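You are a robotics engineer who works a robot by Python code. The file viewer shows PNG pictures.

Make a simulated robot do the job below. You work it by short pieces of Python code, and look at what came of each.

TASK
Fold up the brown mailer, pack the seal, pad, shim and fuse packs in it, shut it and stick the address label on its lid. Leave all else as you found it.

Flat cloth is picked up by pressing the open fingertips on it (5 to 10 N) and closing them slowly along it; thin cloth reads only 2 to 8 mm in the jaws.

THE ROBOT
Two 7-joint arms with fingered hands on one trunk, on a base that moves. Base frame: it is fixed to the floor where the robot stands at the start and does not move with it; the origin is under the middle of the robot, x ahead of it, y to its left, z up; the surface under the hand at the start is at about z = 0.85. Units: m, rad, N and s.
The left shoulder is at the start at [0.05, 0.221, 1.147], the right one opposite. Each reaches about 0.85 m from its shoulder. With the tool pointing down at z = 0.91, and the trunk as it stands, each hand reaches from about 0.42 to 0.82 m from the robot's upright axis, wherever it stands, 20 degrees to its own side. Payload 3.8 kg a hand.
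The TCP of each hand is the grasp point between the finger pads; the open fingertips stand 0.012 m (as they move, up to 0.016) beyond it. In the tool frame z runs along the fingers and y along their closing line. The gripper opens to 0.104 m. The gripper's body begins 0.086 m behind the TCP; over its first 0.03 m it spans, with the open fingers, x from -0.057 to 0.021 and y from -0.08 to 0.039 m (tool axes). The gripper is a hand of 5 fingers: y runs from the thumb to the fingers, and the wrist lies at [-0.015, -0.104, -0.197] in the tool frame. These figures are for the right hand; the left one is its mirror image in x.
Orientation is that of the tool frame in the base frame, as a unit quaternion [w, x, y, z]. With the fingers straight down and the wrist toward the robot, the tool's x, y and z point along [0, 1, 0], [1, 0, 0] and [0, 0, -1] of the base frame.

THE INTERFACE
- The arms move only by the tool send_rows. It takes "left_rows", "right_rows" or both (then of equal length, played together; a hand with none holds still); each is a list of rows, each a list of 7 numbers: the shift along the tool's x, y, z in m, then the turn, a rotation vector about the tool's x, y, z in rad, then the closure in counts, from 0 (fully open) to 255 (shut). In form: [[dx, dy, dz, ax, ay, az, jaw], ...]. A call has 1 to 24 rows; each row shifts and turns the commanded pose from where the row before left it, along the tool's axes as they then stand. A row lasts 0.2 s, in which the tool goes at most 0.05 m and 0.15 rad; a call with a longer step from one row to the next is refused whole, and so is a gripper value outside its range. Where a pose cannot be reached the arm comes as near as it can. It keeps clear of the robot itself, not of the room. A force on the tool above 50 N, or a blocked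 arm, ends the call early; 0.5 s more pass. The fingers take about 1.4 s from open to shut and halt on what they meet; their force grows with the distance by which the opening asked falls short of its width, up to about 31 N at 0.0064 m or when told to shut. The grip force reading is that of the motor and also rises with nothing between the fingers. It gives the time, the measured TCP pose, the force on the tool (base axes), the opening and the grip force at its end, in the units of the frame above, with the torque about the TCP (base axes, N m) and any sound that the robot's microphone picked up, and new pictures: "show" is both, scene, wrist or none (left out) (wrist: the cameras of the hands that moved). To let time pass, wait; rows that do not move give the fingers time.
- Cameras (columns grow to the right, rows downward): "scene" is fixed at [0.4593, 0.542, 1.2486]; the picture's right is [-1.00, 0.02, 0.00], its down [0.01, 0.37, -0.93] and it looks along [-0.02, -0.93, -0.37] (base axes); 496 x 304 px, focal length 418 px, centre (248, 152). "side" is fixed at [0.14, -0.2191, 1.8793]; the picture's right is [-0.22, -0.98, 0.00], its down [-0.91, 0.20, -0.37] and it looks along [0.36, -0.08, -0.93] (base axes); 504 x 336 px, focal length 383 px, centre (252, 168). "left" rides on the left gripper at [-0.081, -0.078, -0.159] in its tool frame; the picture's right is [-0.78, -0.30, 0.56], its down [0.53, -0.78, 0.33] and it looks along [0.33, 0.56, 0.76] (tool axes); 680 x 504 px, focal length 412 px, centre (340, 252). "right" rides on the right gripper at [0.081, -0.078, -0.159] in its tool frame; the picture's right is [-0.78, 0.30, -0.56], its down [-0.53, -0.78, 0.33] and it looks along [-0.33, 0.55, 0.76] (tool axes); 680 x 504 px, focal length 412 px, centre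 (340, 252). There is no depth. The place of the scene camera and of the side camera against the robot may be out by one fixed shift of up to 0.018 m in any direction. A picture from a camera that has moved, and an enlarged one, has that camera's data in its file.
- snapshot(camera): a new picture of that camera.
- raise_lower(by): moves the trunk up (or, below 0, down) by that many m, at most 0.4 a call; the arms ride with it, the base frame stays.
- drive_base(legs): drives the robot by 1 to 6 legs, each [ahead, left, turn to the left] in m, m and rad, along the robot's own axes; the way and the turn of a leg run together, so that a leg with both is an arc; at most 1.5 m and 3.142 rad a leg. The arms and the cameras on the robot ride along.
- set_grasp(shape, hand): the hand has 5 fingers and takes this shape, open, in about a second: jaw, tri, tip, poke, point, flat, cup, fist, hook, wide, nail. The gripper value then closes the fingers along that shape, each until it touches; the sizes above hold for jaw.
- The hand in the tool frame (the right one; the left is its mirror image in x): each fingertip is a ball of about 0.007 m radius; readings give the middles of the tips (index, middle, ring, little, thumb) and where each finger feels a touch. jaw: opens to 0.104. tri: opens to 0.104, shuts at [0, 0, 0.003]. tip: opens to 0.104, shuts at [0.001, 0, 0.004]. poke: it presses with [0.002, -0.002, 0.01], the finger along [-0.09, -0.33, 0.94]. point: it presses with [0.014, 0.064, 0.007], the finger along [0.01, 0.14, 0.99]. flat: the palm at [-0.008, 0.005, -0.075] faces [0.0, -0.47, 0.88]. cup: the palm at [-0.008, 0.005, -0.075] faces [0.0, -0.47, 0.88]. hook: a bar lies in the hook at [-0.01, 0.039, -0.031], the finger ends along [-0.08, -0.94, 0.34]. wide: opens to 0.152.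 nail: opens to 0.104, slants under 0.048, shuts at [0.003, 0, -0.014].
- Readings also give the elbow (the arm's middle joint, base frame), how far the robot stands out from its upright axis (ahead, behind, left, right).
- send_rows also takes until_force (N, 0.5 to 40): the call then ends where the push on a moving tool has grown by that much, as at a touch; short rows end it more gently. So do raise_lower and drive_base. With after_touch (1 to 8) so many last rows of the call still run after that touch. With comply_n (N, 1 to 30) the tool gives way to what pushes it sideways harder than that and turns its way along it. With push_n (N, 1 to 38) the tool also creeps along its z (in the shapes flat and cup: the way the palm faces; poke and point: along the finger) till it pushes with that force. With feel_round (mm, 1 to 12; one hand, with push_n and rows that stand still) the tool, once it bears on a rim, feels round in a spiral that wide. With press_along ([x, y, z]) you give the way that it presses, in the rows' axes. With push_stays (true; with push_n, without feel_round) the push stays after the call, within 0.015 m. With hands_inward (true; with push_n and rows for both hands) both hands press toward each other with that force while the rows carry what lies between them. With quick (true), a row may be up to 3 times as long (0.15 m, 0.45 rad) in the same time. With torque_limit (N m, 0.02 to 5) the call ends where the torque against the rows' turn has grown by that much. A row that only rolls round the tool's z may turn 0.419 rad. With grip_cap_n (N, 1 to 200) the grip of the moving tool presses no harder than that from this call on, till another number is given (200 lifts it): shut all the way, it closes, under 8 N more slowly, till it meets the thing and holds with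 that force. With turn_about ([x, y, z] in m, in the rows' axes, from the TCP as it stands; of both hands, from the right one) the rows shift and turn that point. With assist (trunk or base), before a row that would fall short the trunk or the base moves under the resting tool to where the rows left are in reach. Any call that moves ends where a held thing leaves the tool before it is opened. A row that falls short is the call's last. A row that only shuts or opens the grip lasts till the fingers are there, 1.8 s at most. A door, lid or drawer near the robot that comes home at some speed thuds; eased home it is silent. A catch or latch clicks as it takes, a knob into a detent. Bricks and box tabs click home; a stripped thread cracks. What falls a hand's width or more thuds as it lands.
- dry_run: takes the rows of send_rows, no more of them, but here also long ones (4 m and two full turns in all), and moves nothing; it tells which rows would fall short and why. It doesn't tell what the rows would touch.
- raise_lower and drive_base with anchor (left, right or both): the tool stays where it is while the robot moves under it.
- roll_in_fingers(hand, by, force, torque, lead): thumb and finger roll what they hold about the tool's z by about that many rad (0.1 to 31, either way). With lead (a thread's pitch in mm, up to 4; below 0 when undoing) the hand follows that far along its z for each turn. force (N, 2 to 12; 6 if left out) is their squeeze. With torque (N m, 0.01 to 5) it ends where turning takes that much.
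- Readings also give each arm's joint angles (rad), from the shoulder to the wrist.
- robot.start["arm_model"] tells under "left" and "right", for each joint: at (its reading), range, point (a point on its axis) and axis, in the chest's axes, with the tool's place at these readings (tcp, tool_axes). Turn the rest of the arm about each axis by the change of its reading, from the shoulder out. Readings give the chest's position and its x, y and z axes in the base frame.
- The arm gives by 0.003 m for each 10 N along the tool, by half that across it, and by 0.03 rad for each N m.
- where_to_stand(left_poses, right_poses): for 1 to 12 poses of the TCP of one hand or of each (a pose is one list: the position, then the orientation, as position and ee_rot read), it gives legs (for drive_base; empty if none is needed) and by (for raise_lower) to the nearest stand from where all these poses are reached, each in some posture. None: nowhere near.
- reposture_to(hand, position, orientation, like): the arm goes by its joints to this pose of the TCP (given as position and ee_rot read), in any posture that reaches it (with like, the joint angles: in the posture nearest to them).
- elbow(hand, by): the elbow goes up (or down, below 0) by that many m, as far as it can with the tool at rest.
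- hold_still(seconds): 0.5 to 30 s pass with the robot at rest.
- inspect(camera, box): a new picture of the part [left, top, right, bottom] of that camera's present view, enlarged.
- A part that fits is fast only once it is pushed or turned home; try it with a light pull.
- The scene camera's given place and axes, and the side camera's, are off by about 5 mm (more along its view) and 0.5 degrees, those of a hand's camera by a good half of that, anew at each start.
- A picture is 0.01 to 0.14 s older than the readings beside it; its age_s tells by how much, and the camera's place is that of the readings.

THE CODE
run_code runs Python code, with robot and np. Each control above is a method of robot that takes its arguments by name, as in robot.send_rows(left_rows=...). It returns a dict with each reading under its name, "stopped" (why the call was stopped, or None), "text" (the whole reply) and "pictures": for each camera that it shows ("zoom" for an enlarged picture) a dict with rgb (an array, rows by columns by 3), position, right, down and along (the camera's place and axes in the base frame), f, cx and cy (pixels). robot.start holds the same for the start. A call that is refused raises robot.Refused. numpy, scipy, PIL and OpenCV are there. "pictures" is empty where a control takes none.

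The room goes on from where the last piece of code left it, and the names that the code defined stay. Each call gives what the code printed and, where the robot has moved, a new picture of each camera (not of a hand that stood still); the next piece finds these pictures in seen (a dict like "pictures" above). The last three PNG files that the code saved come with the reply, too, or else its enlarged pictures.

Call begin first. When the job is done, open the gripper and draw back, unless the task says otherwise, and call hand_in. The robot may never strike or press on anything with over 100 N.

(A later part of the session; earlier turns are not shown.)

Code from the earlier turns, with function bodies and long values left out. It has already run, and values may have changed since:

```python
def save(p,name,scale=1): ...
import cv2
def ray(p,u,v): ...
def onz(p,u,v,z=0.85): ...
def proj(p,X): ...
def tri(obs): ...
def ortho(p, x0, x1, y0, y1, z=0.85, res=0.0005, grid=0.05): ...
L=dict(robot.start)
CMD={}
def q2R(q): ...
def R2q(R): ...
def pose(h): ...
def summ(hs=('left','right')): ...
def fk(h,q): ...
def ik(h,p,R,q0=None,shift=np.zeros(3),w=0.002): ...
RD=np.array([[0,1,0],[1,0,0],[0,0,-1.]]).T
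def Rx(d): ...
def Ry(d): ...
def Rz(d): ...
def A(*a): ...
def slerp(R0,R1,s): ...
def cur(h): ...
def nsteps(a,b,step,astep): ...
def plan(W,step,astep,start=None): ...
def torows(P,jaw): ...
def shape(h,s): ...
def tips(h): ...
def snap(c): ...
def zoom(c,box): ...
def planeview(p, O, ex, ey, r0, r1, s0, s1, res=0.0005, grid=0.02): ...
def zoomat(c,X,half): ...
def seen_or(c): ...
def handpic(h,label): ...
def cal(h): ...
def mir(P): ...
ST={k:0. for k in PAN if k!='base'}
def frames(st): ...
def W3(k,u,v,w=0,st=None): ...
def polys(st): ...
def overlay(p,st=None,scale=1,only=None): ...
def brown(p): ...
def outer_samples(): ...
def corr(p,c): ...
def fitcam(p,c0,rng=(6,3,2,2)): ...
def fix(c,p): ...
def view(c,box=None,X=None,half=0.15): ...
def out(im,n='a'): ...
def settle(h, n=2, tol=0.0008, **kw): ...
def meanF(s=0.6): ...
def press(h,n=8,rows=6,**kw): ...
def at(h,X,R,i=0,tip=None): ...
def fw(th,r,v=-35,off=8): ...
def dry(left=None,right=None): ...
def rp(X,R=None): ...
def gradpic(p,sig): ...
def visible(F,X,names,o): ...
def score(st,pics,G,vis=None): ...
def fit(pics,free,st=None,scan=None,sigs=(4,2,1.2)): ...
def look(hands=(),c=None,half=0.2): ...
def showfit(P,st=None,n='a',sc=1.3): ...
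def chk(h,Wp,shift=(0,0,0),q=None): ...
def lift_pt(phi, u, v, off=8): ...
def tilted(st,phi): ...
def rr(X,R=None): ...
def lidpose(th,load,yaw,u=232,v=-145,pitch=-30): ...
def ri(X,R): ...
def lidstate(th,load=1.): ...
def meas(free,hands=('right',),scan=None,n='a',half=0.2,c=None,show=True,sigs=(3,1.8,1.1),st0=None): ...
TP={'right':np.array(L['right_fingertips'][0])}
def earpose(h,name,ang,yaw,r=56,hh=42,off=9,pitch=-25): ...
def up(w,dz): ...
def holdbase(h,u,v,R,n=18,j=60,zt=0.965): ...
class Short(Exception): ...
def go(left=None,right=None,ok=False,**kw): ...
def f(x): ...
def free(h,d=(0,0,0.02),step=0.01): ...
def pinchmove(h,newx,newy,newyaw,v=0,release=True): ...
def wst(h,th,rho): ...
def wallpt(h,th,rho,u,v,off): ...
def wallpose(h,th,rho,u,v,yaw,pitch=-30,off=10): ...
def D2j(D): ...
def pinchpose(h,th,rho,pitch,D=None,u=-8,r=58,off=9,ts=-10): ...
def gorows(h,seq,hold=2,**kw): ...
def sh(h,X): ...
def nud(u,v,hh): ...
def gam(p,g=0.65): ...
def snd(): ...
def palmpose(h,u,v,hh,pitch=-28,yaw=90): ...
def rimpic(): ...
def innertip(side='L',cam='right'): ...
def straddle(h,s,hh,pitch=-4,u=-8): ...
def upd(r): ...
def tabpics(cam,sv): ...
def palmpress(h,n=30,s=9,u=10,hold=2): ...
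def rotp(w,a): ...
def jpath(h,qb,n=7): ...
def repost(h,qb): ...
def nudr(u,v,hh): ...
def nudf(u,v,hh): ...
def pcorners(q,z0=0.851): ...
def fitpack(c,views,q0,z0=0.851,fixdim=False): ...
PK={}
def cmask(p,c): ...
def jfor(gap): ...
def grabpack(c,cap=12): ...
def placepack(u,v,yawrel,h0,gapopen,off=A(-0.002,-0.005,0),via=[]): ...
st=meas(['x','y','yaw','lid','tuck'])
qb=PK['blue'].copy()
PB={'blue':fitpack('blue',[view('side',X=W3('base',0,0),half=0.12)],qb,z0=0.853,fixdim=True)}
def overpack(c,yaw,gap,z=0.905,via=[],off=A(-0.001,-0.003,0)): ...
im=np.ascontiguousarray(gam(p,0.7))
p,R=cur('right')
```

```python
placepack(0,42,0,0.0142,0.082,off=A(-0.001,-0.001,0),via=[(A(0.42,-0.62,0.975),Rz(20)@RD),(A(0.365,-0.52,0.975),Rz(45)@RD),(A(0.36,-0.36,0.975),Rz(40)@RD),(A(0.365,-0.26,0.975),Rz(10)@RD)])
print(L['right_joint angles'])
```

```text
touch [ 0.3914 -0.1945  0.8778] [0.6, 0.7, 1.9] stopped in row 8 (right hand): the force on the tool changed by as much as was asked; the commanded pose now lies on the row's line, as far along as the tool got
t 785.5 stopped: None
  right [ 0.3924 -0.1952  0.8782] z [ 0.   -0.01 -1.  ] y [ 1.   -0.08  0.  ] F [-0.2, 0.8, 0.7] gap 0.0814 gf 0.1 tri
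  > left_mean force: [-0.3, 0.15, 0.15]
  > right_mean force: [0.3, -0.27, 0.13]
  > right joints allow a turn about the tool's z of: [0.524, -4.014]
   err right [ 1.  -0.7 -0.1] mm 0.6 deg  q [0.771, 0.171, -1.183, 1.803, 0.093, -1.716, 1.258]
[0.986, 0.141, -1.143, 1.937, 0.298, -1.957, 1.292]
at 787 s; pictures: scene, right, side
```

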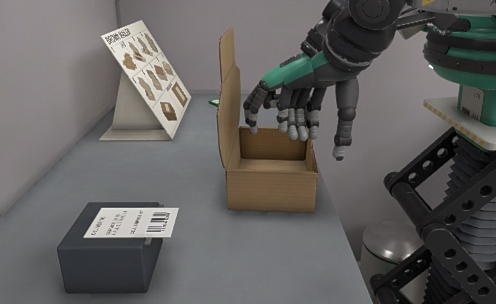

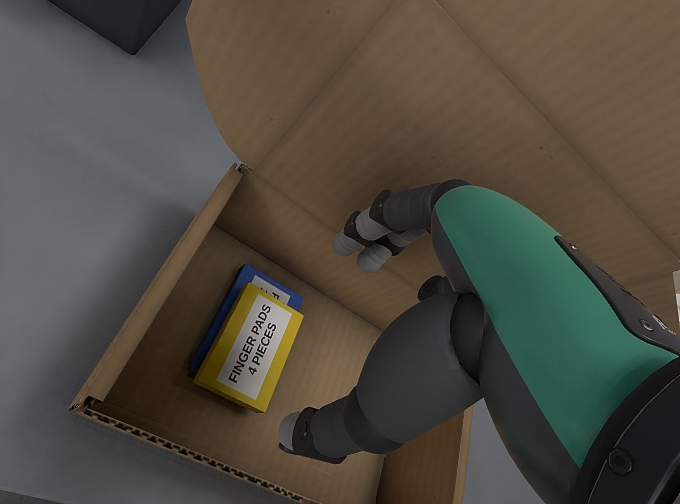

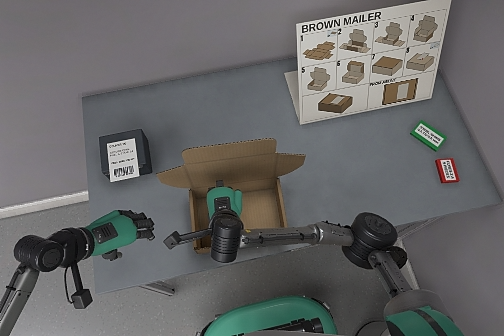

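```python
go(right=[(A(0.362,-0.27,0.98),Rz(20)@RD),(A(0.358,-0.37,0.98),Rz(45)@RD),(A(0.365,-0.53,0.98),Rz(45)@RD),(A(0.44,-0.66,0.98),Rz(0)@RD),(A(0.47,-0.80,0.98),Rz(-30)@RD)],jr=jfor(0.074),hold=1)
pB=snap('right')
overpack('green',PK['green'][2]-90,0.074,off=A(-0.001,-0.003,0))
p=view('right',X=A(0.509,-0.838,0.87),half=0.07);im=np.ascontiguousarray(gam(p,0.7))
for u_ in proj(p,pcorners(PK['green'])): cv2.circle(im,(int(u_[0]),int(u_[1])),3,(0,255,255),-1)
out(np.hstack([im,gam(pB,0.8)]),'a')
```

```text
t 793.6 stopped: None
  right [ 0.4726 -0.7999  0.983 ] z [-0. -0. -1.] y [ 0.87 -0.5  -0.  ] F [0.4, 0.9, -0.2] gap 0.0737 gf 0.2 tri
  > right joints allow a turn about the tool's z of: [2.094, -1.745]
   err right [2.6 0.1 3. ] mm 0.3 deg  q [0.679, 1.436, -0.618, 1.611, 1.037, -1.07, 0.75]
t 797.2 stopped: None
  right [ 0.512  -0.839   0.9048] z [ 0. -0. -1.] y [ 0.59 -0.81  0.  ] F [-0.5, -0.5, 0.9] gap 0.0737 gf 0.1 tri
  > right joints allow a turn about the tool's z of: [1.047, -1.396]
[[ 0.5452 -0.8689  0.902 ]
 [ 0.5309 -0.8804  0.9   ]
 [ 0.4873 -0.8472  0.9607]
 [ 0.4771 -0.8525  0.9658]
 [ 0.486  -0.8025  0.9015]] [0.805, 1.1, -0.703, 1.251, 0.658, -1.182, 1.061]
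at 797 s; pictures: scene, right, side, a.png
```

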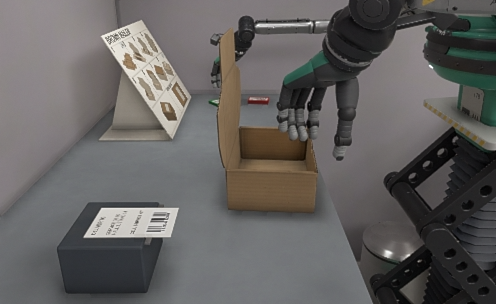

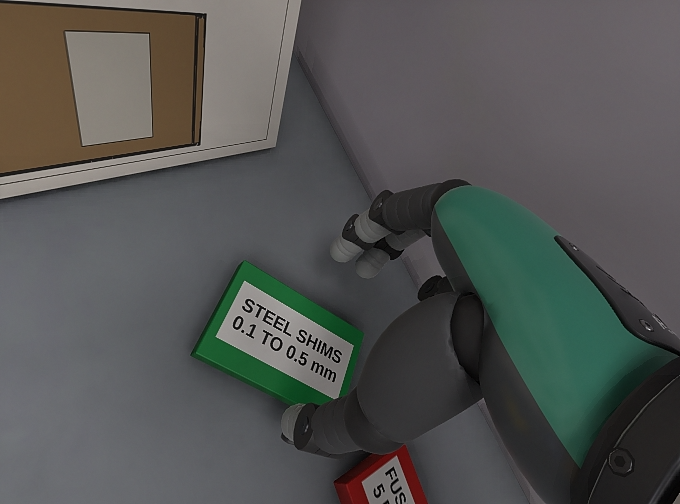

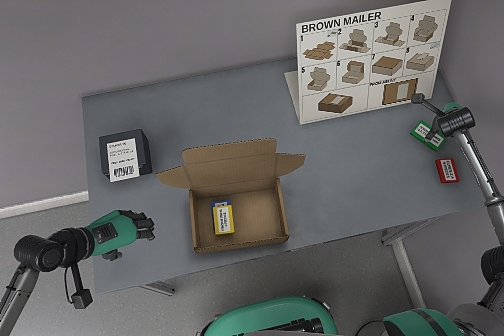

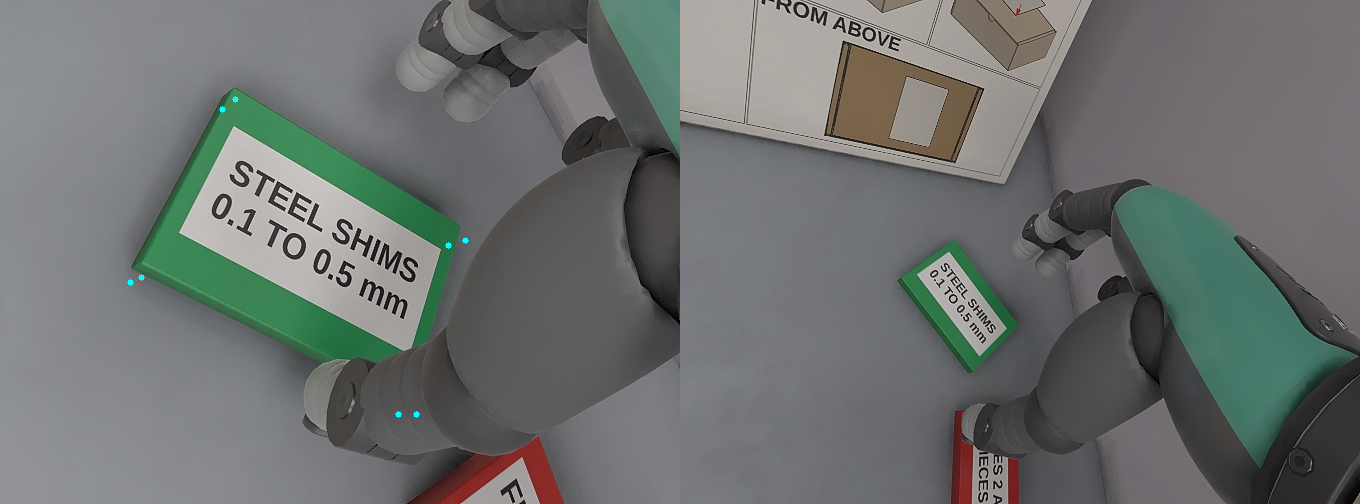

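```python
p,R=cur('right');go(right=(p+A(0.002,0,0),R),quiet=True,hold=1)
zg=grabpack('green')
out(gam(view('right',X=pose('right')[0],half=0.07),0.7),'a')
```

```text
touch [ 0.5155 -0.8391  0.8616] [0.7, 0.2, 0.4] stopped in row 8 (right hand): the force on the tool changed by as much as was asked; the commanded pose now lies on the row's line, as far along as the tool got
t 803.7 stopped: None
  right [ 0.5146 -0.8409  0.8613] z [ 0.  0. -1.] y [ 0.6 -0.8 -0. ] F [-0.4, -0.2, 2.7] gap 0.0525 gf 12.0 tri
  > left_mean force: [0.01, 0.0, 0.08]
  > right_mean force: [0.08, -0.1, 2.53]
  > right_touch: [[0.009, 0.0285, 0.0033], [-0.0092, 0.0279, 0.0039], -, -, [0.0002, -0.0318, 0.004]]
  > right joints allow a turn about the tool's z of: [0.873, -1.222]
   err right [-0.9 -1.8 -1.1] mm 0.4 deg  q [0.77, 1.037, -0.714, 1.155, 0.627, -1.087, 1.059]
t 805.0 stopped: None
  right [ 0.5148 -0.841   0.8906] z [ 0.  0. -1.] y [ 0.6 -0.8 -0. ] F [-0.2, 0.2, -1.2] gap 0.0515 gf 11.6 tri
  > left_mean force: [0.05, 0.05, 0.07]
  > right_mean force: [-0.3, 0.18, -0.48]
  > right_touch: [[0.0093, 0.0278, 0.0042], [-0.008, 0.0268, 0.0041], -, -, [0.0004, -0.0311, 0.0027]]
  > right joints allow a turn about the tool's z of: [1.047, -1.396]
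   err right [-0.7 -1.9 -1.8] mm 0.4 deg  q [0.791, 1.068, -0.693, 1.204, 0.648, -1.145, 1.042]
at 805 s; pictures: scene, right, side, a.png
```

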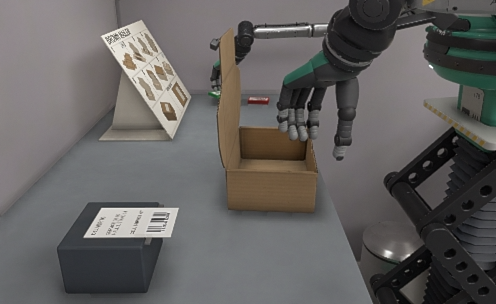

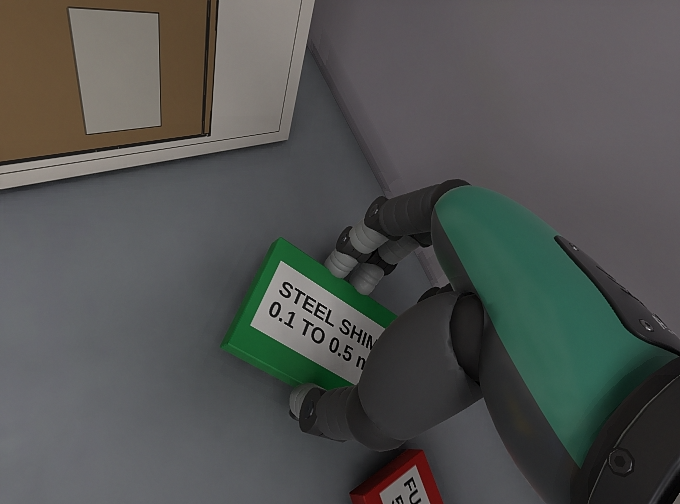

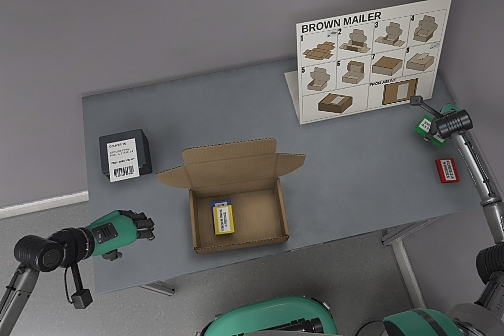

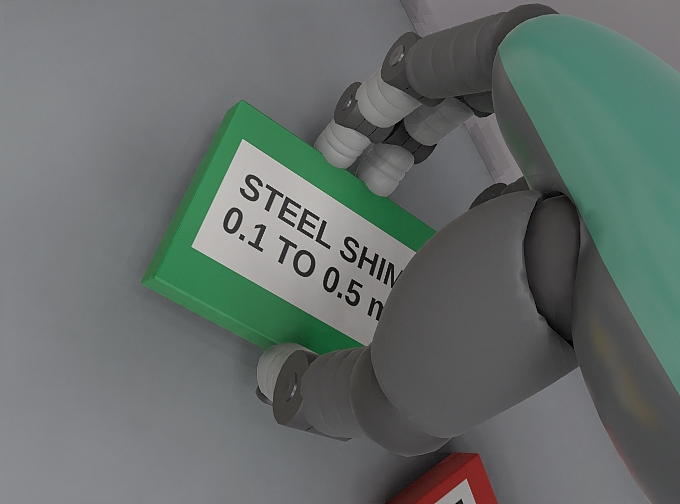

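```python
p,R=cur('right')
go(right=[(A(0.46,-0.72,0.90),Rz(-15)@RD),(A(0.42,-0.60,0.90),Rz(40)@RD),(A(0.37,-0.52,0.905),Rz(80)@RD)],step=0.025,astep=0.1,hold=1)
assert L['right_finger_gap']>0.048
placepack(7,-45,90,0.001,0.065,off=A(-0.002,-0.002,0),via=[(A(0.368,-0.38,0.975),Rz(85)@RD)])
print(L['right_joint angles'])
```

```text
t 810.6 stopped: None
  right [ 0.3688 -0.5212  0.9027] z [-0.  0. -1.] y [0.17 0.99 0.  ] F [-0.9, -1.0, -0.3] gap 0.0516 gf 12.3 tri
  > left_mean force: [0.02, -0.25, -0.02]
  > right_mean force: [0.25, 0.1, -0.19]
  > right_touch: [[0.009, 0.0278, 0.0044], [-0.0089, 0.0274, 0.004], -, -, [0.0001, -0.0308, 0.0033]]
  > right joints allow a turn about the tool's z of: [2.443, -2.443]
   err right [-1.2 -1.2 -2.3] mm 0.4 deg  q [0.593, 1.265, -0.716, 1.871, 1.824, -1.122, -1.056]
touch [ 0.3891 -0.2808  0.8656] [-0.7, 1.0, -0.8] stopped in row 8 (right hand): the force on the tool changed by as much as was asked; the commanded pose now lies on the row's line, as far along as the tool got
t 819.6 stopped: None
  right [ 0.3891 -0.2807  0.8661] z [-0. -0. -1.] y [ 0.08  1.   -0.  ] F [-0.4, -0.3, 0.4] gap 0.0631 gf 0.2 tri
  > left_mean force: [-0.26, 0.07, 0.37]
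  > right_mean force: [-0.18, -0.23, -0.19]
  > right joints allow a turn about the tool's z of: [2.443, -2.618]
   err right [0.  0.1 0. ] mm 0.3 deg  q [0.829, 0.614, -1.016, 1.754, 1.306, -1.148, -0.628]
[0.979, 0.641, -0.904, 1.925, 1.412, -1.344, -0.443]
at 822 s; pictures: scene, right, side
```

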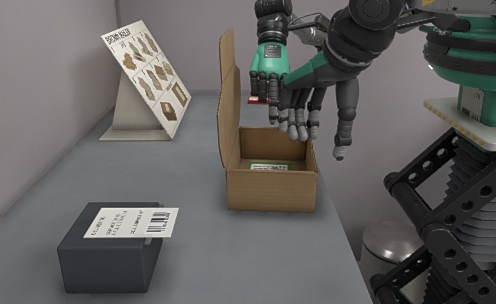

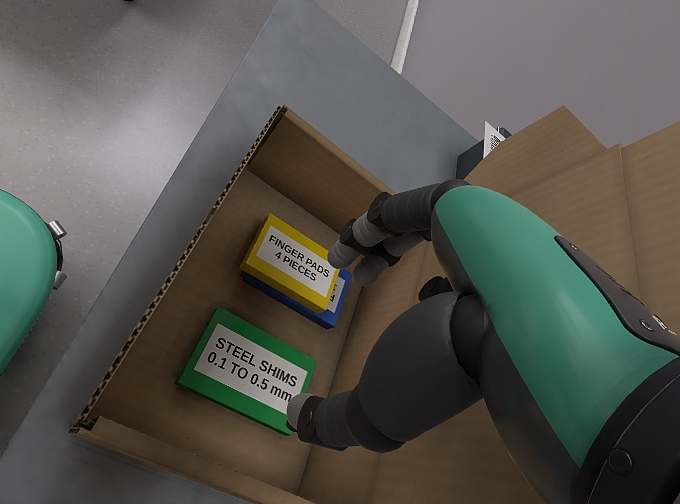

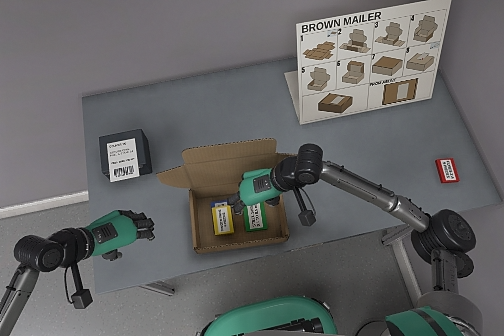

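```python
go(right=[(A(0.365,-0.40,0.985),Rz(75)@RD),(A(0.37,-0.55,0.985),Rz(45)@RD),(A(0.44,-0.70,0.98),Rz(0)@RD),(A(0.47,-0.82,0.97),Rz(-20)@RD)],jr=jfor(0.086),hold=1,quiet=True)
pB2=snap('right')
pB3=view('right',X=A(0.675,-0.785,0.915),half=0.09)
overpack('red',PK['red'][2],0.086,off=A(-0.001,-0.001,0))
p=view('right',X=A(0.394,-0.847,0.87),half=0.07);im=np.ascontiguousarray(gam(p,0.7))
for u_ in proj(p,pcorners(PK['red'])): cv2.circle(im,(int(u_[0]),int(u_[1])),3,(0,255,255),-1)
out(np.hstack([im,gam(pB3,0.8)]),'a')
```

```text
t 830.4 stopped: None
  right [ 0.3945 -0.8464  0.9052] z [-0.  0. -1.] y [ 0.99 -0.13 -0.  ] F [0.4, 1.5, 0.1] gap 0.0863 gf 0.1 tri
  > right joints allow a turn about the tool's z of: [0.0, 0.0]
[[ 0.4457 -0.8439  0.9018]
 [ 0.4425 -0.8623  0.9001]
 [ 0.3843 -0.8704  0.9618]
 [ 0.3818 -0.8819  0.9673]
 [ 0.3436 -0.8397  0.9027]] [0.428, 1.733, -0.84, 1.56, 1.768, -0.454, -0.024]
at 830 s; pictures: scene, right, side, a.png
```

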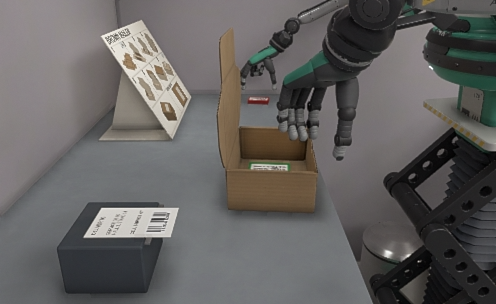

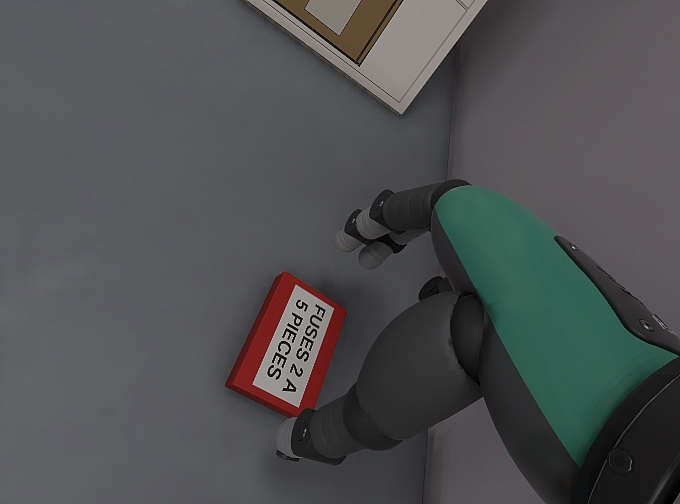

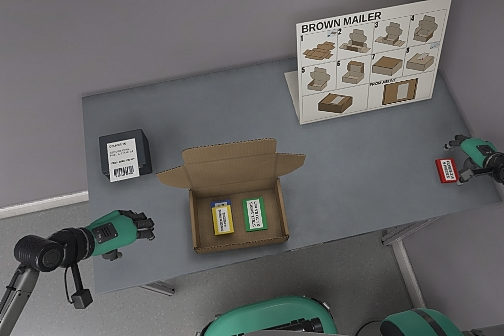

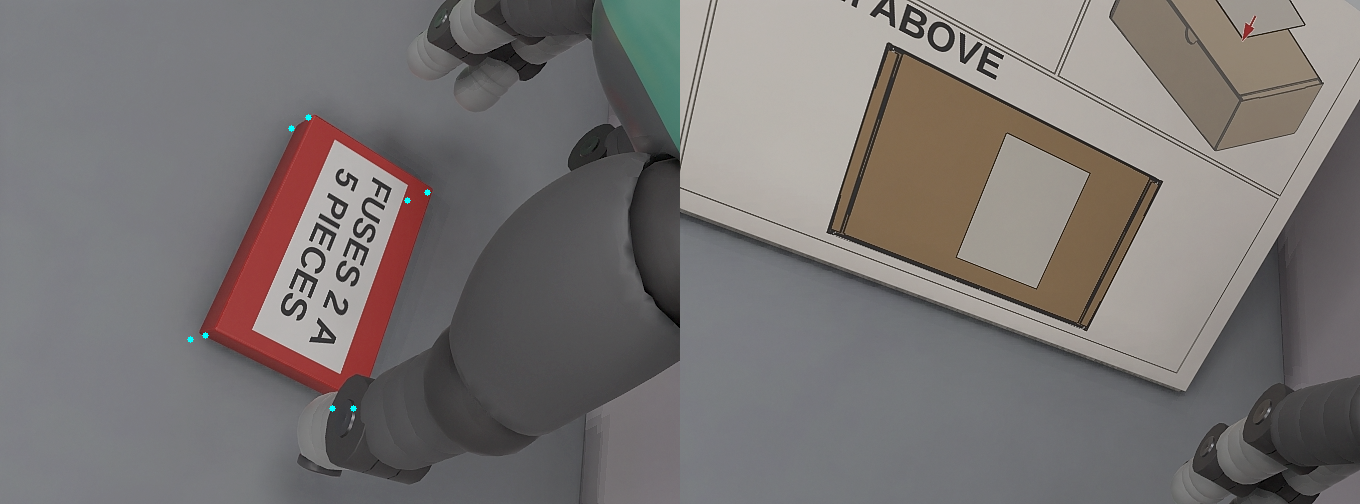

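```python
print(L['right_elbow'])
tgt=cur('right')
r=upd(robot.elbow(hand='right',by=-0.15));CMD.pop('right',None);print(L['right_elbow'],L['right_joint angles'],r['stopped'])
go(right=(tgt[0]+A(0.0015,-0.0015,0),tgt[1]),quiet=True,hold=1);settle('right')
zg=grabpack('red')
out(gam(view('right',X=pose('right')[0],half=0.07),0.7),'a')
```

```text
[0.0023, -0.7758, 1.246]
[-0.025, -0.7749, 1.1611] [2.426, 1.806, -2.505, 1.567, 1.415, -0.763, -0.014] None
touch [ 0.3992 -0.8475  0.8618] [-0.5, -0.7, 1.8] stopped in row 8 (right hand): the force on the tool changed by as much as was asked; the commanded pose now lies on the row's line, as far along as the tool got
t 841.7 stopped: None
  right [ 0.3991 -0.8457  0.8619] z [-0.01  0.   -1.  ] y [ 0.99 -0.13 -0.01] F [0.3, -0.9, 0.1] gap 0.0647 gf 12.2 tri
  > left_mean force: [-0.06, 0.12, -0.06]
  > right_mean force: [0.06, 0.0, 0.11]
  > right_touch: [[0.0083, 0.0328, 0.0034], [-0.0087, 0.0339, 0.0044], -, -, [-0.0002, -0.0358, 0.0025]]
  > right joints allow a turn about the tool's z of: [0.0, 0.0]
   err right [-0.1  1.8 -0.7] mm 0.4 deg  q [2.182, 1.648, -2.525, 1.484, 1.576, -0.511, -0.01]
t 843.0 stopped: None
  right [ 0.3984 -0.8473  0.8941] z [-0.01  0.   -1.  ] y [ 0.99 -0.13 -0.01] F [-0.3, 0.4, 0.4] gap 0.0647 gf 11.7 tri
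  > left_mean force: [0.11, 0.08, -0.25]
  > right_mean force: [0.36, -0.02, -0.02]
  > right_touch: [[0.0078, 0.0341, 0.0038], [-0.0071, 0.034, 0.0038], -, -, [-0.0001, -0.0364, 0.0028]]
  > right joints allow a turn about the tool's z of: [2.793, -1.396]
   err right [-0.8  0.2  1.5] mm 0.4 deg  q [2.197, 1.707, -2.423, 1.529, 1.511, -0.628, -0.002]
at 843 s; pictures: scene, right, side, a.png
```

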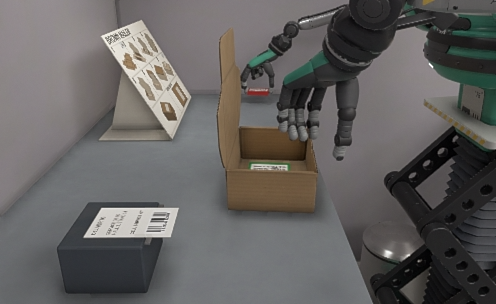

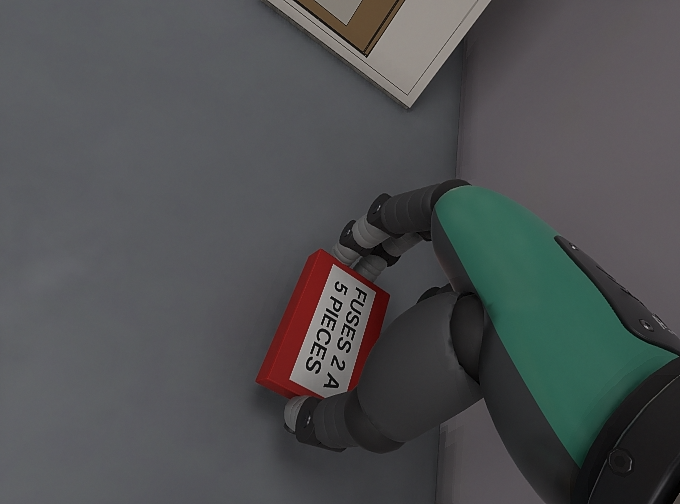

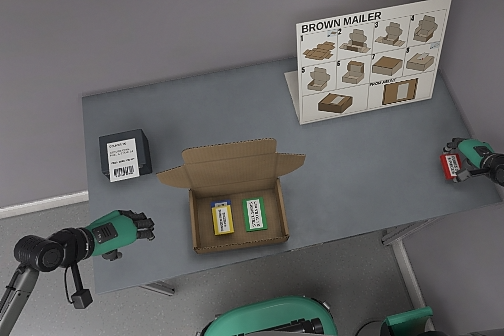

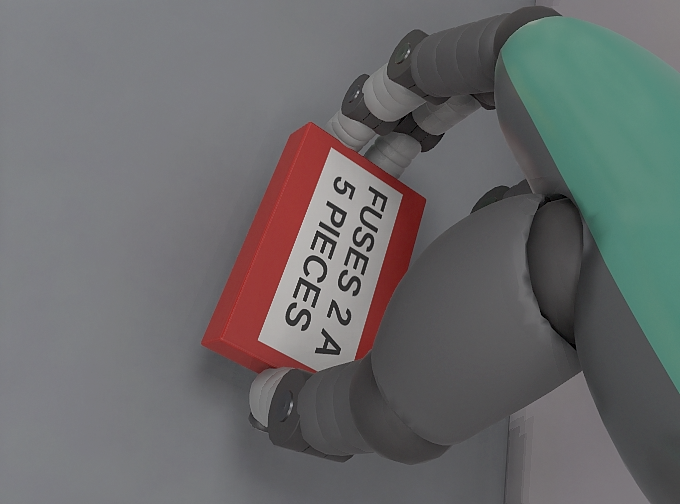

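```python
p,R=cur('right')
go(right=[(A(0.41,-0.82,0.93),R),(A(0.43,-0.72,0.95),R)],step=0.025,hold=1)
qb,e,ea=ik('right',A(0.42,-0.64,0.96),Rz(10)@RD,q0=A(0.4,0.8,-0.2,1.9,0.8,-1.2,0.3));print(qb,e,ea)
jpath('right',qb,9)
```

```text
t 845.1 stopped: None
  right [ 0.4286 -0.7162  0.95  ] z [-0.01  0.   -1.  ] y [ 0.99 -0.14 -0.01] F [0.5, 0.0, -1.0] gap 0.0649 gf 12.2 tri
  > right_touch: [[0.0094, 0.0343, 0.0041], [-0.0083, 0.0334, 0.004], -, -, [-0.0018, -0.0362, 0.0025]]
  > right joints allow a turn about the tool's z of: [2.793, -2.967]
   err right [-1.4  3.8  0. ] mm 0.4 deg  q [2.145, 1.634, -2.278, 1.887, 1.147, -0.817, 0.569]
[ 0.0235  0.9035  0.2259  2.0088  0.9601 -1.3186  0.0526] 1.9229590820646938e-05 4.041554818526193e-05
[ 0.428 -0.718  0.949] [-0.  0. -1.] [ 0.99 -0.14 -0.01] [ 0.01 -0.78  1.21] [ 0.32 -0.72  1.15]
[ 0.447 -0.697  0.974] [-0.   -0.11 -0.99] [ 1.   -0.01 -0.  ] [ 0.03 -0.78  1.22] [ 0.34 -0.69  1.17]
[ 0.466 -0.658  0.989] [ 0.02 -0.18 -0.98] [ 0.99  0.13 -0.01] [ 0.06 -0.77  1.22] [ 0.36 -0.65  1.19]
[ 0.478 -0.613  0.997] [ 0.05 -0.2  -0.98] [ 0.97  0.25 -0.01] [ 0.08 -0.76  1.2 ] [ 0.37 -0.61  1.19]
[ 0.483 -0.573  1.   ] [ 0.07 -0.18 -0.98] [0.94 0.34 0.01] [ 0.09 -0.76  1.18] [ 0.38 -0.59  1.2 ]
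[ 0.481 -0.55   1.   ] [ 0.08 -0.13 -0.99] [0.93 0.38 0.03] [ 0.1  -0.75  1.14] [ 0.37 -0.58  1.19]
[ 0.473 -0.552  0.995] [ 0.07 -0.07 -0.99] [0.93 0.36 0.04] [ 0.08 -0.74  1.11] [ 0.37 -0.59  1.19]
[ 0.455 -0.583  0.982] [ 0.05 -0.02 -1.  ] [0.96 0.29 0.04] [ 0.06 -0.73  1.07] [ 0.35 -0.62  1.18]
[ 0.42 -0.64  0.96] [-0.  0. -1.] [ 0.98  0.17 -0.  ] [ 0.01 -0.72  1.05] [ 0.32 -0.67  1.16]
at 845 s; pictures: scene, right, side
```

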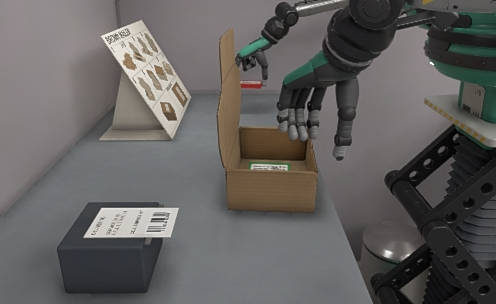

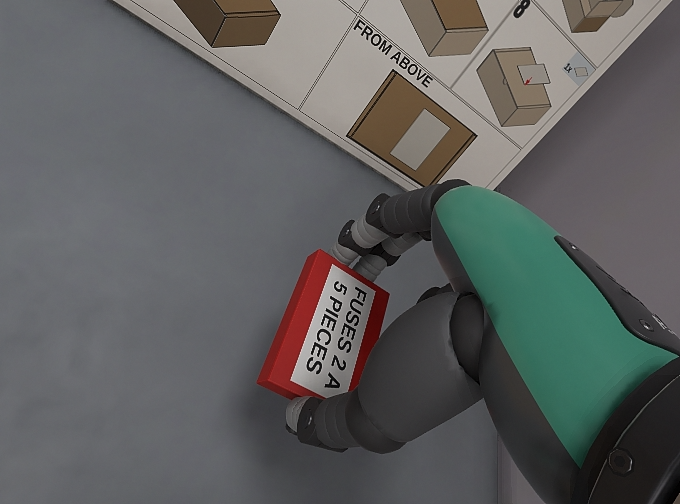

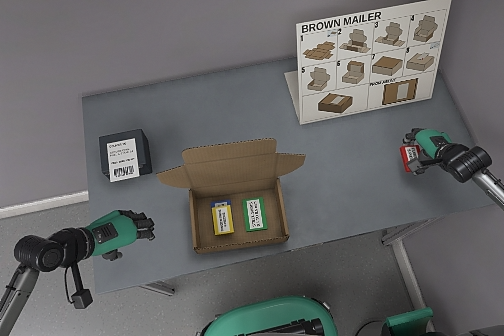

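```python
repost('right',qb);print(L['right_finger_gap'])
assert L['right_finger_gap']>0.06
placepack(2,-45,0,0.0116,0.077,off=A(-0.001,-0.001,0),via=[(A(0.368,-0.53,0.975),Rz(45)@RD),(A(0.362,-0.38,0.975),Rz(40)@RD)])
go(right=[(A(0.36,-0.36,0.985),Rz(40)@RD),(A(0.35,-0.45,1.0),Rz(80)@RD)],hold=1)
st=meas(['x','y','yaw','lid','tuck','dustL','dustR'])
```

```text
None [0.016, 0.908, 0.23, 2.007, 0.963, -1.307, 0.052] [0.0104, -0.7209, 1.0498]
0.0637
touch [ 0.3877 -0.2795  0.8749] [-0.1, 0.5, 0.4] stopped in row 7 (right hand): the force on the tool changed by as much as was asked; the commanded pose now lies on the row's line, as far along as the tool got
t 858.6 stopped: None
  right [ 0.3868 -0.2804  0.875 ] z [-0.01 -0.01 -1.  ] y [ 1.   -0.08 -0.01] F [-0.8, 0.6, -1.0] gap 0.0772 gf 0.0 tri
  > left_mean force: [-0.13, 0.06, -0.04]
  > right_mean force: [-0.1, 0.04, -0.06]
  > right joints allow a turn about the tool's z of: [0.873, -4.189]
   err right [-0.9 -0.9 -0.4] mm 0.5 deg  q [0.459, 0.307, -0.892, 2.012, -0.04, -1.662, 0.988]
t 863.6 stopped: None
  right [ 0.3488 -0.4503  1.002 ] z [ 0. -0. -1.] y [ 0.17  0.99 -0.  ] F [-1.2, -0.4, 0.6] gap 0.0767 gf 0.2 tri
  > right joints allow a turn about the tool's z of: [1.745, -2.793]
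   err right [-1.2 -0.3  2. ] mm 0.4 deg  q [0.431, 0.808, -0.176, 2.096, 1.477, -1.639, -0.675]
fit 449.5 {'x': 0.3878, 'y': -0.239, 'yaw': -4.8, 'lid': -1.7, 'tuck': 3.6, 'dustL': 1.9, 'dustR': 1.1}
at 864 s; pictures: scene, right, side, a.png
```

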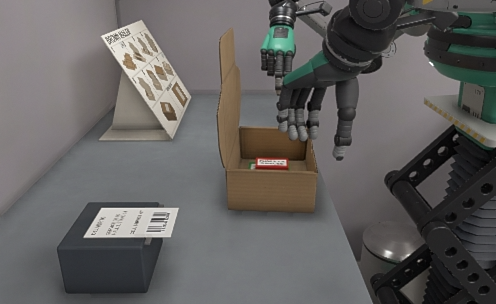

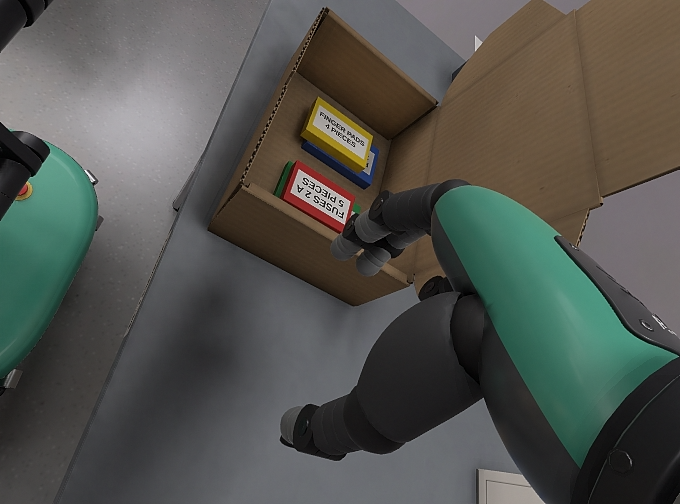

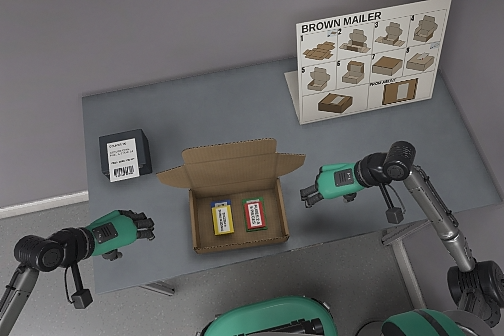

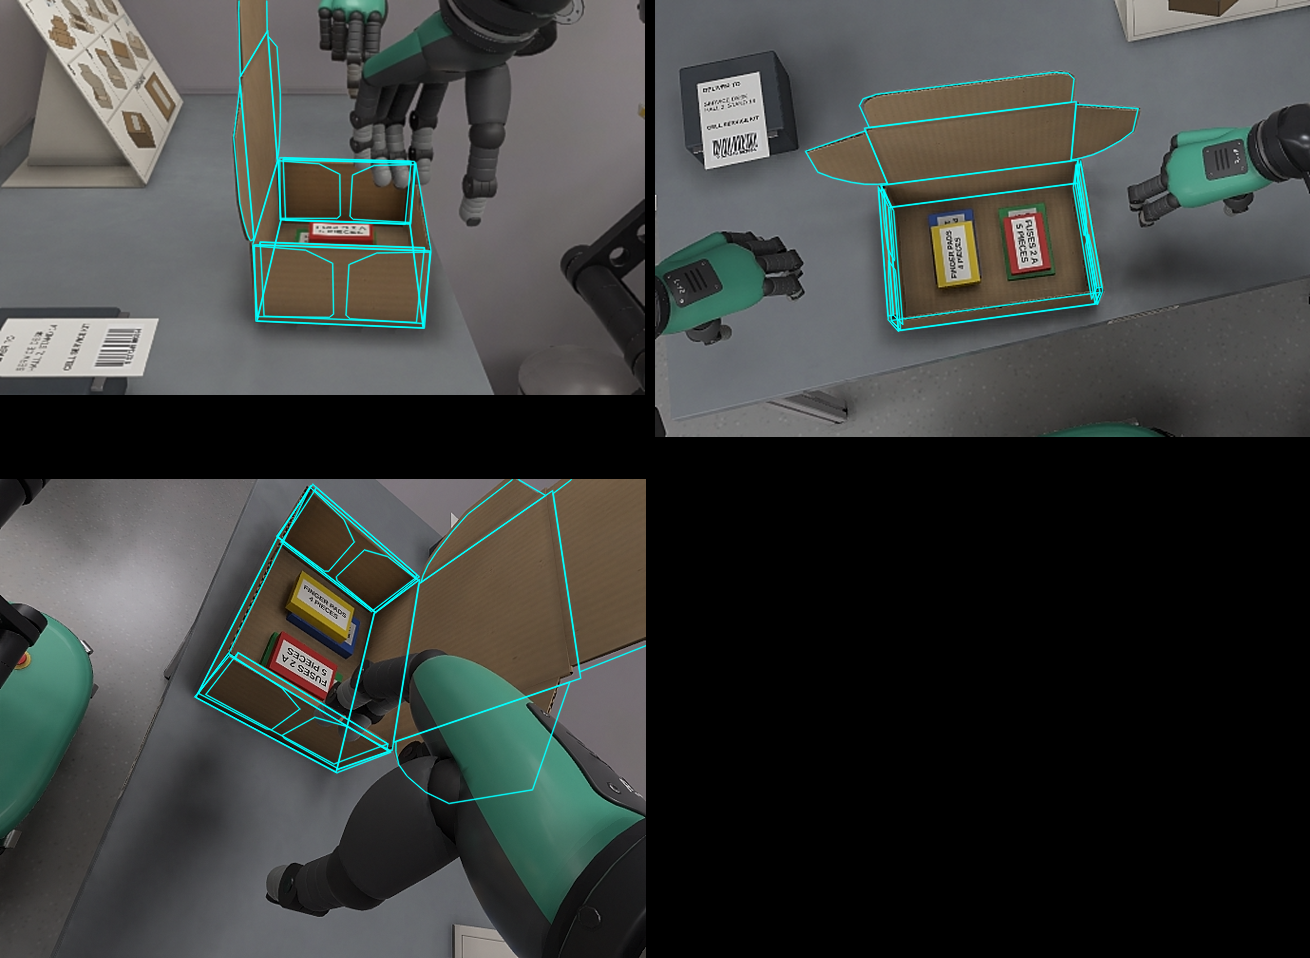

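```python
for k in ['x','y','yaw','lid','tuck','dustL','dustR']: ST[k]=st[k]
src=np.float32([[209,43],[482,182],[407,330],[147,232]]);dst=np.float32([[100,100],[100+960,100],[100+960,100+620],[100,100+620]])
Hm=cv2.getPerspectiveTransform(src,dst)
im=cv2.warpPerspective(np.ascontiguousarray(gam(pB3,0.7)).astype(np.uint8),Hm,(1160,820),flags=cv2.INTER_CUBIC)
lab=cv2.perspectiveTransform(np.float32([[[327,133],[410,173],[358,289],[277,257]]]),Hm)[0]
print('u,v',np.c_[77.5-(lab[:,1]-100)/4,120-(lab[:,0]-100)/4].round(1))
out(im,'a')
out(gam(view('side',box=[295,55,440,125]),0.9),'b')
```

```text
u,v [[ 56.6  18.4]
 [ 57.1 -57.6]
 [-57.  -59.2]
 [-56.8  17.9]]
at 864 s; pictures: a.png, b.png
```

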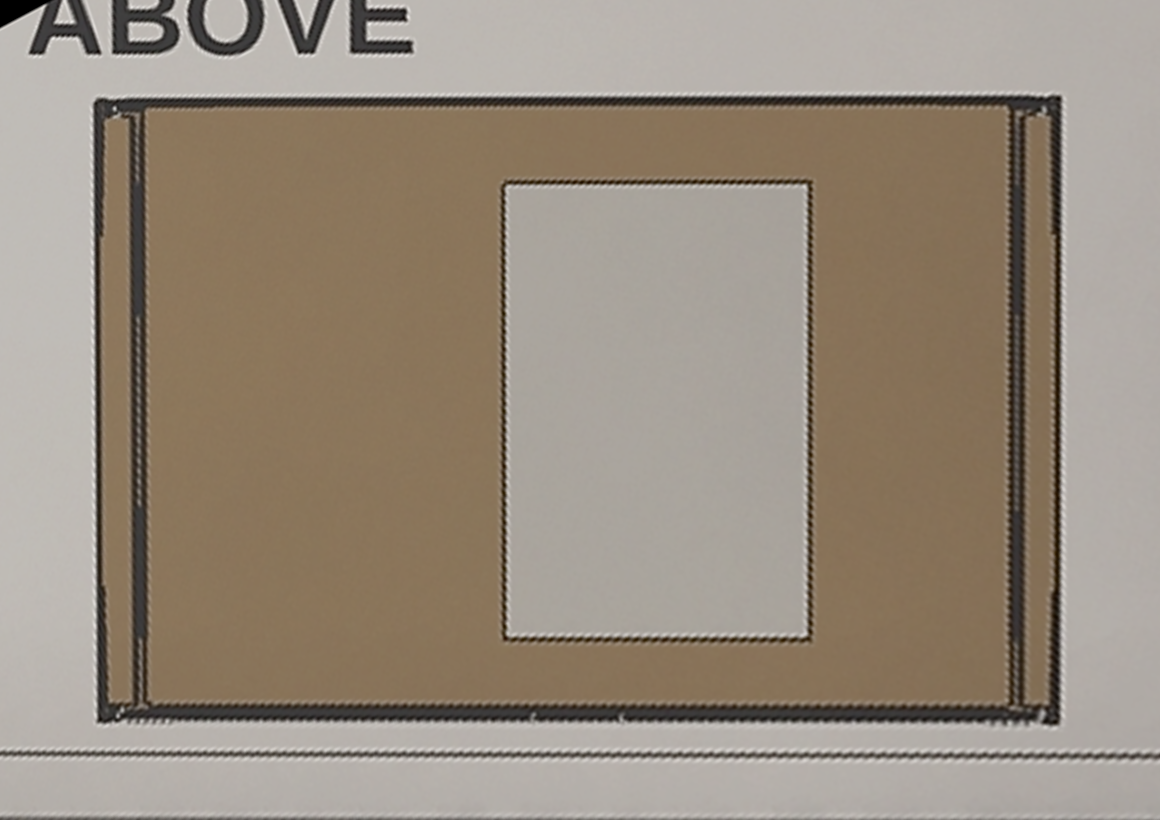

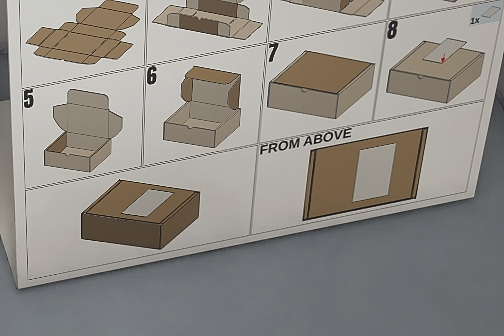

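```python
print(TP)
def SV(h): return 1 if h=='left' else -1
def holdpose(h,v,hh,yaw=70,pitch=-28):
    sv=SV(h);return at(h,W3('base',-76.5,v,hh),Rz(ST['yaw']-sv*yaw)@RD@Rx(pitch),tip=A(-0.0216*sv,-0.001,-0.071))
def TPh(h): return A(-SV(h)*TP[0],TP[1],TP[2])
def dustpose(h,phi,lean,gam_,s=65,d=52,w=-8,a=42):
    sv=SV(h);k='dustL' if sv>0 else 'dustR'
    st={**ST,k:phi,'lid':ST['lid']+lean}
    return at(h,W3(k,154+s,sv*(108+d),w,st),Rz(ST['yaw']-sv*gam_)@RD@Rx(-a),tip=TPh(h))
def uvh(X): return (((np.atleast_2d(X)-W3('base',0,0))@Rz(ST['yaw']))*1000).round(1)
print(uvh(W3('dustR',219,-160,-8)),uvh(W3('dustR',219,-160,-8,{**ST,'dustR':90})))
DP=[(0,0,95),(14,10,95),(28,17,92),(45,14,88),(60,10,82),(75,5,76),(90,0,70),(105,-5,62),(120,-10,56)]
chk('right',[dustpose('right',*x) for x in DP[::2]])
chk('left',[holdpose('left',45,130),holdpose('left',45,78)])
chk('left',[dustpose('left',*x) for x in DP[::2]])
chk('right',[holdpose('right',-45,130),holdpose('right',-45,78)])
```

```text
{'right': array([0.0143, 0.0619, 0.0001]), 'left': array([-0.0145,  0.0631,  0.0004])}
[[  90.3 -160.1  141.9]] [[  31.5 -116.   145.6]]
Traceback (most recent call last):
  File "code123", line 14, in <module>
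    chk('right',[dustpose('right',*x) for x in DP[::2]])
                 ~~~~~~~~^^^^^^^^^^^^
  File "code123", line 10, in dustpose
    return at(h,W3(k,154+s,sv*(108+d),w,st),Rz(ST['yaw']-sv*gam_)@RD@Rx(-a),tip=TPh(h))
                                                                                ~~~^^^
  File "code123", line 6, in TPh
    def TPh(h): return A(-SV(h)*TP[0],TP[1],TP[2])
                                ~~^^^
KeyError: 0
at 864 s; pictures: none, as the robot has not moved
```

```python
def TPh(h): return TP[h]
chk('right',[dustpose('right',*x) for x in DP[::2]])
chk('left',[holdpose('left',45,130),holdpose('left',45,78)])
chk('left',[dustpose('left',*x) for x in DP[::2]])
chk('right',[holdpose('right',-45,130),holdpose('right',-45,78)])
print(L['left_joint angles'],L['right_joint angles'])
for x in DP: 
    p,R=dustpose('right',*x);print(x,uvh(p+R@TP['right']))
```

```text
right [ 0.69  0.42 -0.07  1.04  1.77 -1.74 -1.5 ] e 0.000 0.000 elb [ 0.17 -0.6   1.02] wr [ 0.5  -0.66  1.03]
   right [ 0.44  0.44  0.03  1.37  1.8  -1.67 -1.39] e 0.000 0.000 elb [ 0.11 -0.61  0.99] wr [ 0.44 -0.66  1.02]
   right [ 0.2   0.4   0.13  1.67  1.74 -1.49 -1.27] e 0.000 0.000 elb [ 0.06 -0.6   0.96] wr [ 0.38 -0.64  1.02]
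   right [ 0.03  0.32  0.17  1.92  1.58 -1.28 -1.13] e 0.000 0.000 elb [ 0.01 -0.58  0.95] wr [ 0.33 -0.6   1.03]
   right [-0.09  0.19  0.12  2.12  1.29 -1.06 -0.96] e 0.000 0.000 elb [-0.02 -0.54  0.94] wr [ 0.29 -0.55  1.04]
   left [ 0.44  1.   -0.79  2.08  1.74 -0.62 -0.9 ] e 0.000 0.000 elb [0.07 0.19 1.07] wr [ 0.31 -0.03  1.04]
   left [ 0.37  0.93 -0.81  1.96  1.78 -0.6  -1.07] e 0.000 0.000 elb [0.07 0.18 1.05] wr [ 0.31 -0.03  0.99]
   left [ 1.22  0.39 -0.64  0.2   2.01 -1.92 -1.92] e 0.011 0.026 elb [0.25 0.05 1.13] wr [0.55 0.16 1.03]
   left [ 0.87  0.61 -0.53  0.82  2.15 -1.76 -1.69] e 0.000 0.000 elb [0.19 0.12 1.07] wr [0.51 0.17 1.02]
   left [ 0.56  0.77 -0.4   1.27  2.23 -1.46 -1.55] e 0.000 0.000 elb [0.12 0.15 1.04] wr [0.45 0.16 1.02]
   left [ 0.31  0.86 -0.29  1.6   2.22 -1.12 -1.43] e 0.000 0.000 elb [0.06 0.17 1.04] wr [0.39 0.13 1.03]
   left [ 0.13  0.91 -0.25  1.87  2.11 -0.72 -1.27] e 0.000 0.000 elb [0.03 0.19 1.04] wr [0.34 0.08 1.04]
   right [ 0.02  0.42 -0.38  2.18  1.02 -0.97 -0.64] e 0.000 0.000 elb [ 0.01 -0.59  0.95] wr [ 0.28 -0.43  1.04]
   right [-0.03  0.41 -0.4   2.06  1.07 -0.87 -0.79] e 0.000 0.000 elb [-0.01 -0.59  0.95] wr [ 0.28 -0.43  0.99]
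[0.593, 1.602, -0.517, 2.129, 2.032, -1.058, -0.764] [0.431, 0.808, -0.176, 2.096, 1.477, -1.639, -0.675]
(0, 0, 95) [[  91.3 -160.   141.8]]
(14, 10, 95) [[  67.2 -160.4  141.5]]
(28, 17, 92) [[  47.3 -157.7  136.7]]
(45, 14, 88) [[  36.9 -150.4  135.8]]
(60, 10, 82) [[  31.3 -140.9  137.5]]
(75, 5, 76) [[  29.5 -129.2  141.3]]
(90, 0, 70) [[  31.5 -116.   145.6]]
(105, -5, 62) [[  37.3 -102.3  149.6]]
(120, -10, 56) [[ 46.9 -88.9 152.2]]
at 864 s; pictures: none, as the robot has not moved
```

```python
shape('left','flat')
ql,e,ea=ik('left',*holdpose('left',75,160),q0=A(0.3,0.8,-0.5,2.05,1.7,-0.8,-0.9));print(ql,e)
jpath('left',ql,4)
go(right=(A(0.38,-0.54,1.0),Rz(80)@RD),hold=1,quiet=True)
shape('right','point')
repost('left',ql)
def dohold(h,v,n=20):
    go(**{h:[holdpose(h,v,125),holdpose(h,v,95)]},step=0.02,hold=1,quiet=True);settle(h,tol=0.0012)
    go(**{h:holdpose(h,v,66)},step=0.003,until_force=3,quiet=True)
    press(h,n,rows=8);p,R=pose(h);print(uvh(p+R@A(-0.0216*SV(h),-0.001,-0.071)))
dohold('left',45)
go(right=[dustpose('right',0,0,90,d=120,w=-25),dustpose('right',0,0,95,d=52,w=-18)],step=0.02,hold=1);settle('right')
```

```text
left flat [[-0.0107, 0.0941, -0.0222], [0.0098, 0.1035, -0.016], [0.0325, 0.0936, -0.0203], [0.0543, 0.0723, -0.0331], [-0.0462, 0.053, -0.0456]] 0.096 None
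[ 0.2337  0.9401 -0.4421  2.1128  1.7137 -0.8295 -0.889 ] 4.2398281071771375e-06
[0.337 0.004 1.034] [ 0.   -0.01 -1.  ] [ 0.37 -0.93  0.01] [0.01 0.25 1.23] [0.31 0.11 1.23]
[ 0.347 -0.059  0.994] [ 0.04 -0.15 -0.99] [ 0.29 -0.94  0.15] [0.04 0.24 1.17] [0.32 0.07 1.17]
[ 0.349 -0.123  0.966] [ 0.08 -0.3  -0.95] [ 0.24 -0.92  0.31] [0.05 0.22 1.11] [0.32 0.04 1.12]
[ 0.348 -0.185  0.95 ] [ 0.12 -0.45 -0.88] [ 0.23 -0.85  0.47] [0.05 0.19 1.05] [ 0.31 -0.    1.07]
right point [[0.0129, 0.0648, -0.0012], [-0.01, -0.007, -0.0546], [-0.0248, -0.0107, -0.0562], [-0.0383, -0.011, -0.0602], [0.0183, 0.033, -0.026]] 0.0001 None
None [0.243, 0.949, -0.45, 2.11, 1.723, -0.826, -0.89] [0.0488, 0.1869, 1.0496]
t 876.1 stopped: None
  left [ 0.3454 -0.2139  0.8649] z [ 0.11 -0.43 -0.9 ] y [ 0.24 -0.86  0.44] F [3.8, -0.1, 14.9] gap 0.096 gf 0.0 flat
  > left_mean force: [0.97, -0.18, 16.26]
  > left_still pressing with: 20
  > left_touch: [-, -, -, -, [-0.0333, 0.0035, -0.0708]]
  > right_mean force: [0.09, -0.21, -0.02]
  > left joints allow a turn about the tool's z of: [2.967, -1.745]
[[-75.2  44.6  76.3]]
t 879.5 stopped: None
  right [ 0.4901 -0.4535  0.9552] z [-0.    0.66 -0.75] y [-0.    0.75  0.66] F [-0.2, 0.0, -0.5] gap 0.0959 gf 0.0 point
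  > left_still pressing with: 20
  > right joints allow a turn about the tool's z of: [4.538, -0.524]
   err right [ 0.4 -0.5  3.4] mm 0.4 deg  q [0.742, 0.433, -0.122, 0.972, 1.796, -1.73, -1.522]
at 881 s; pictures: scene, right, left, side
```

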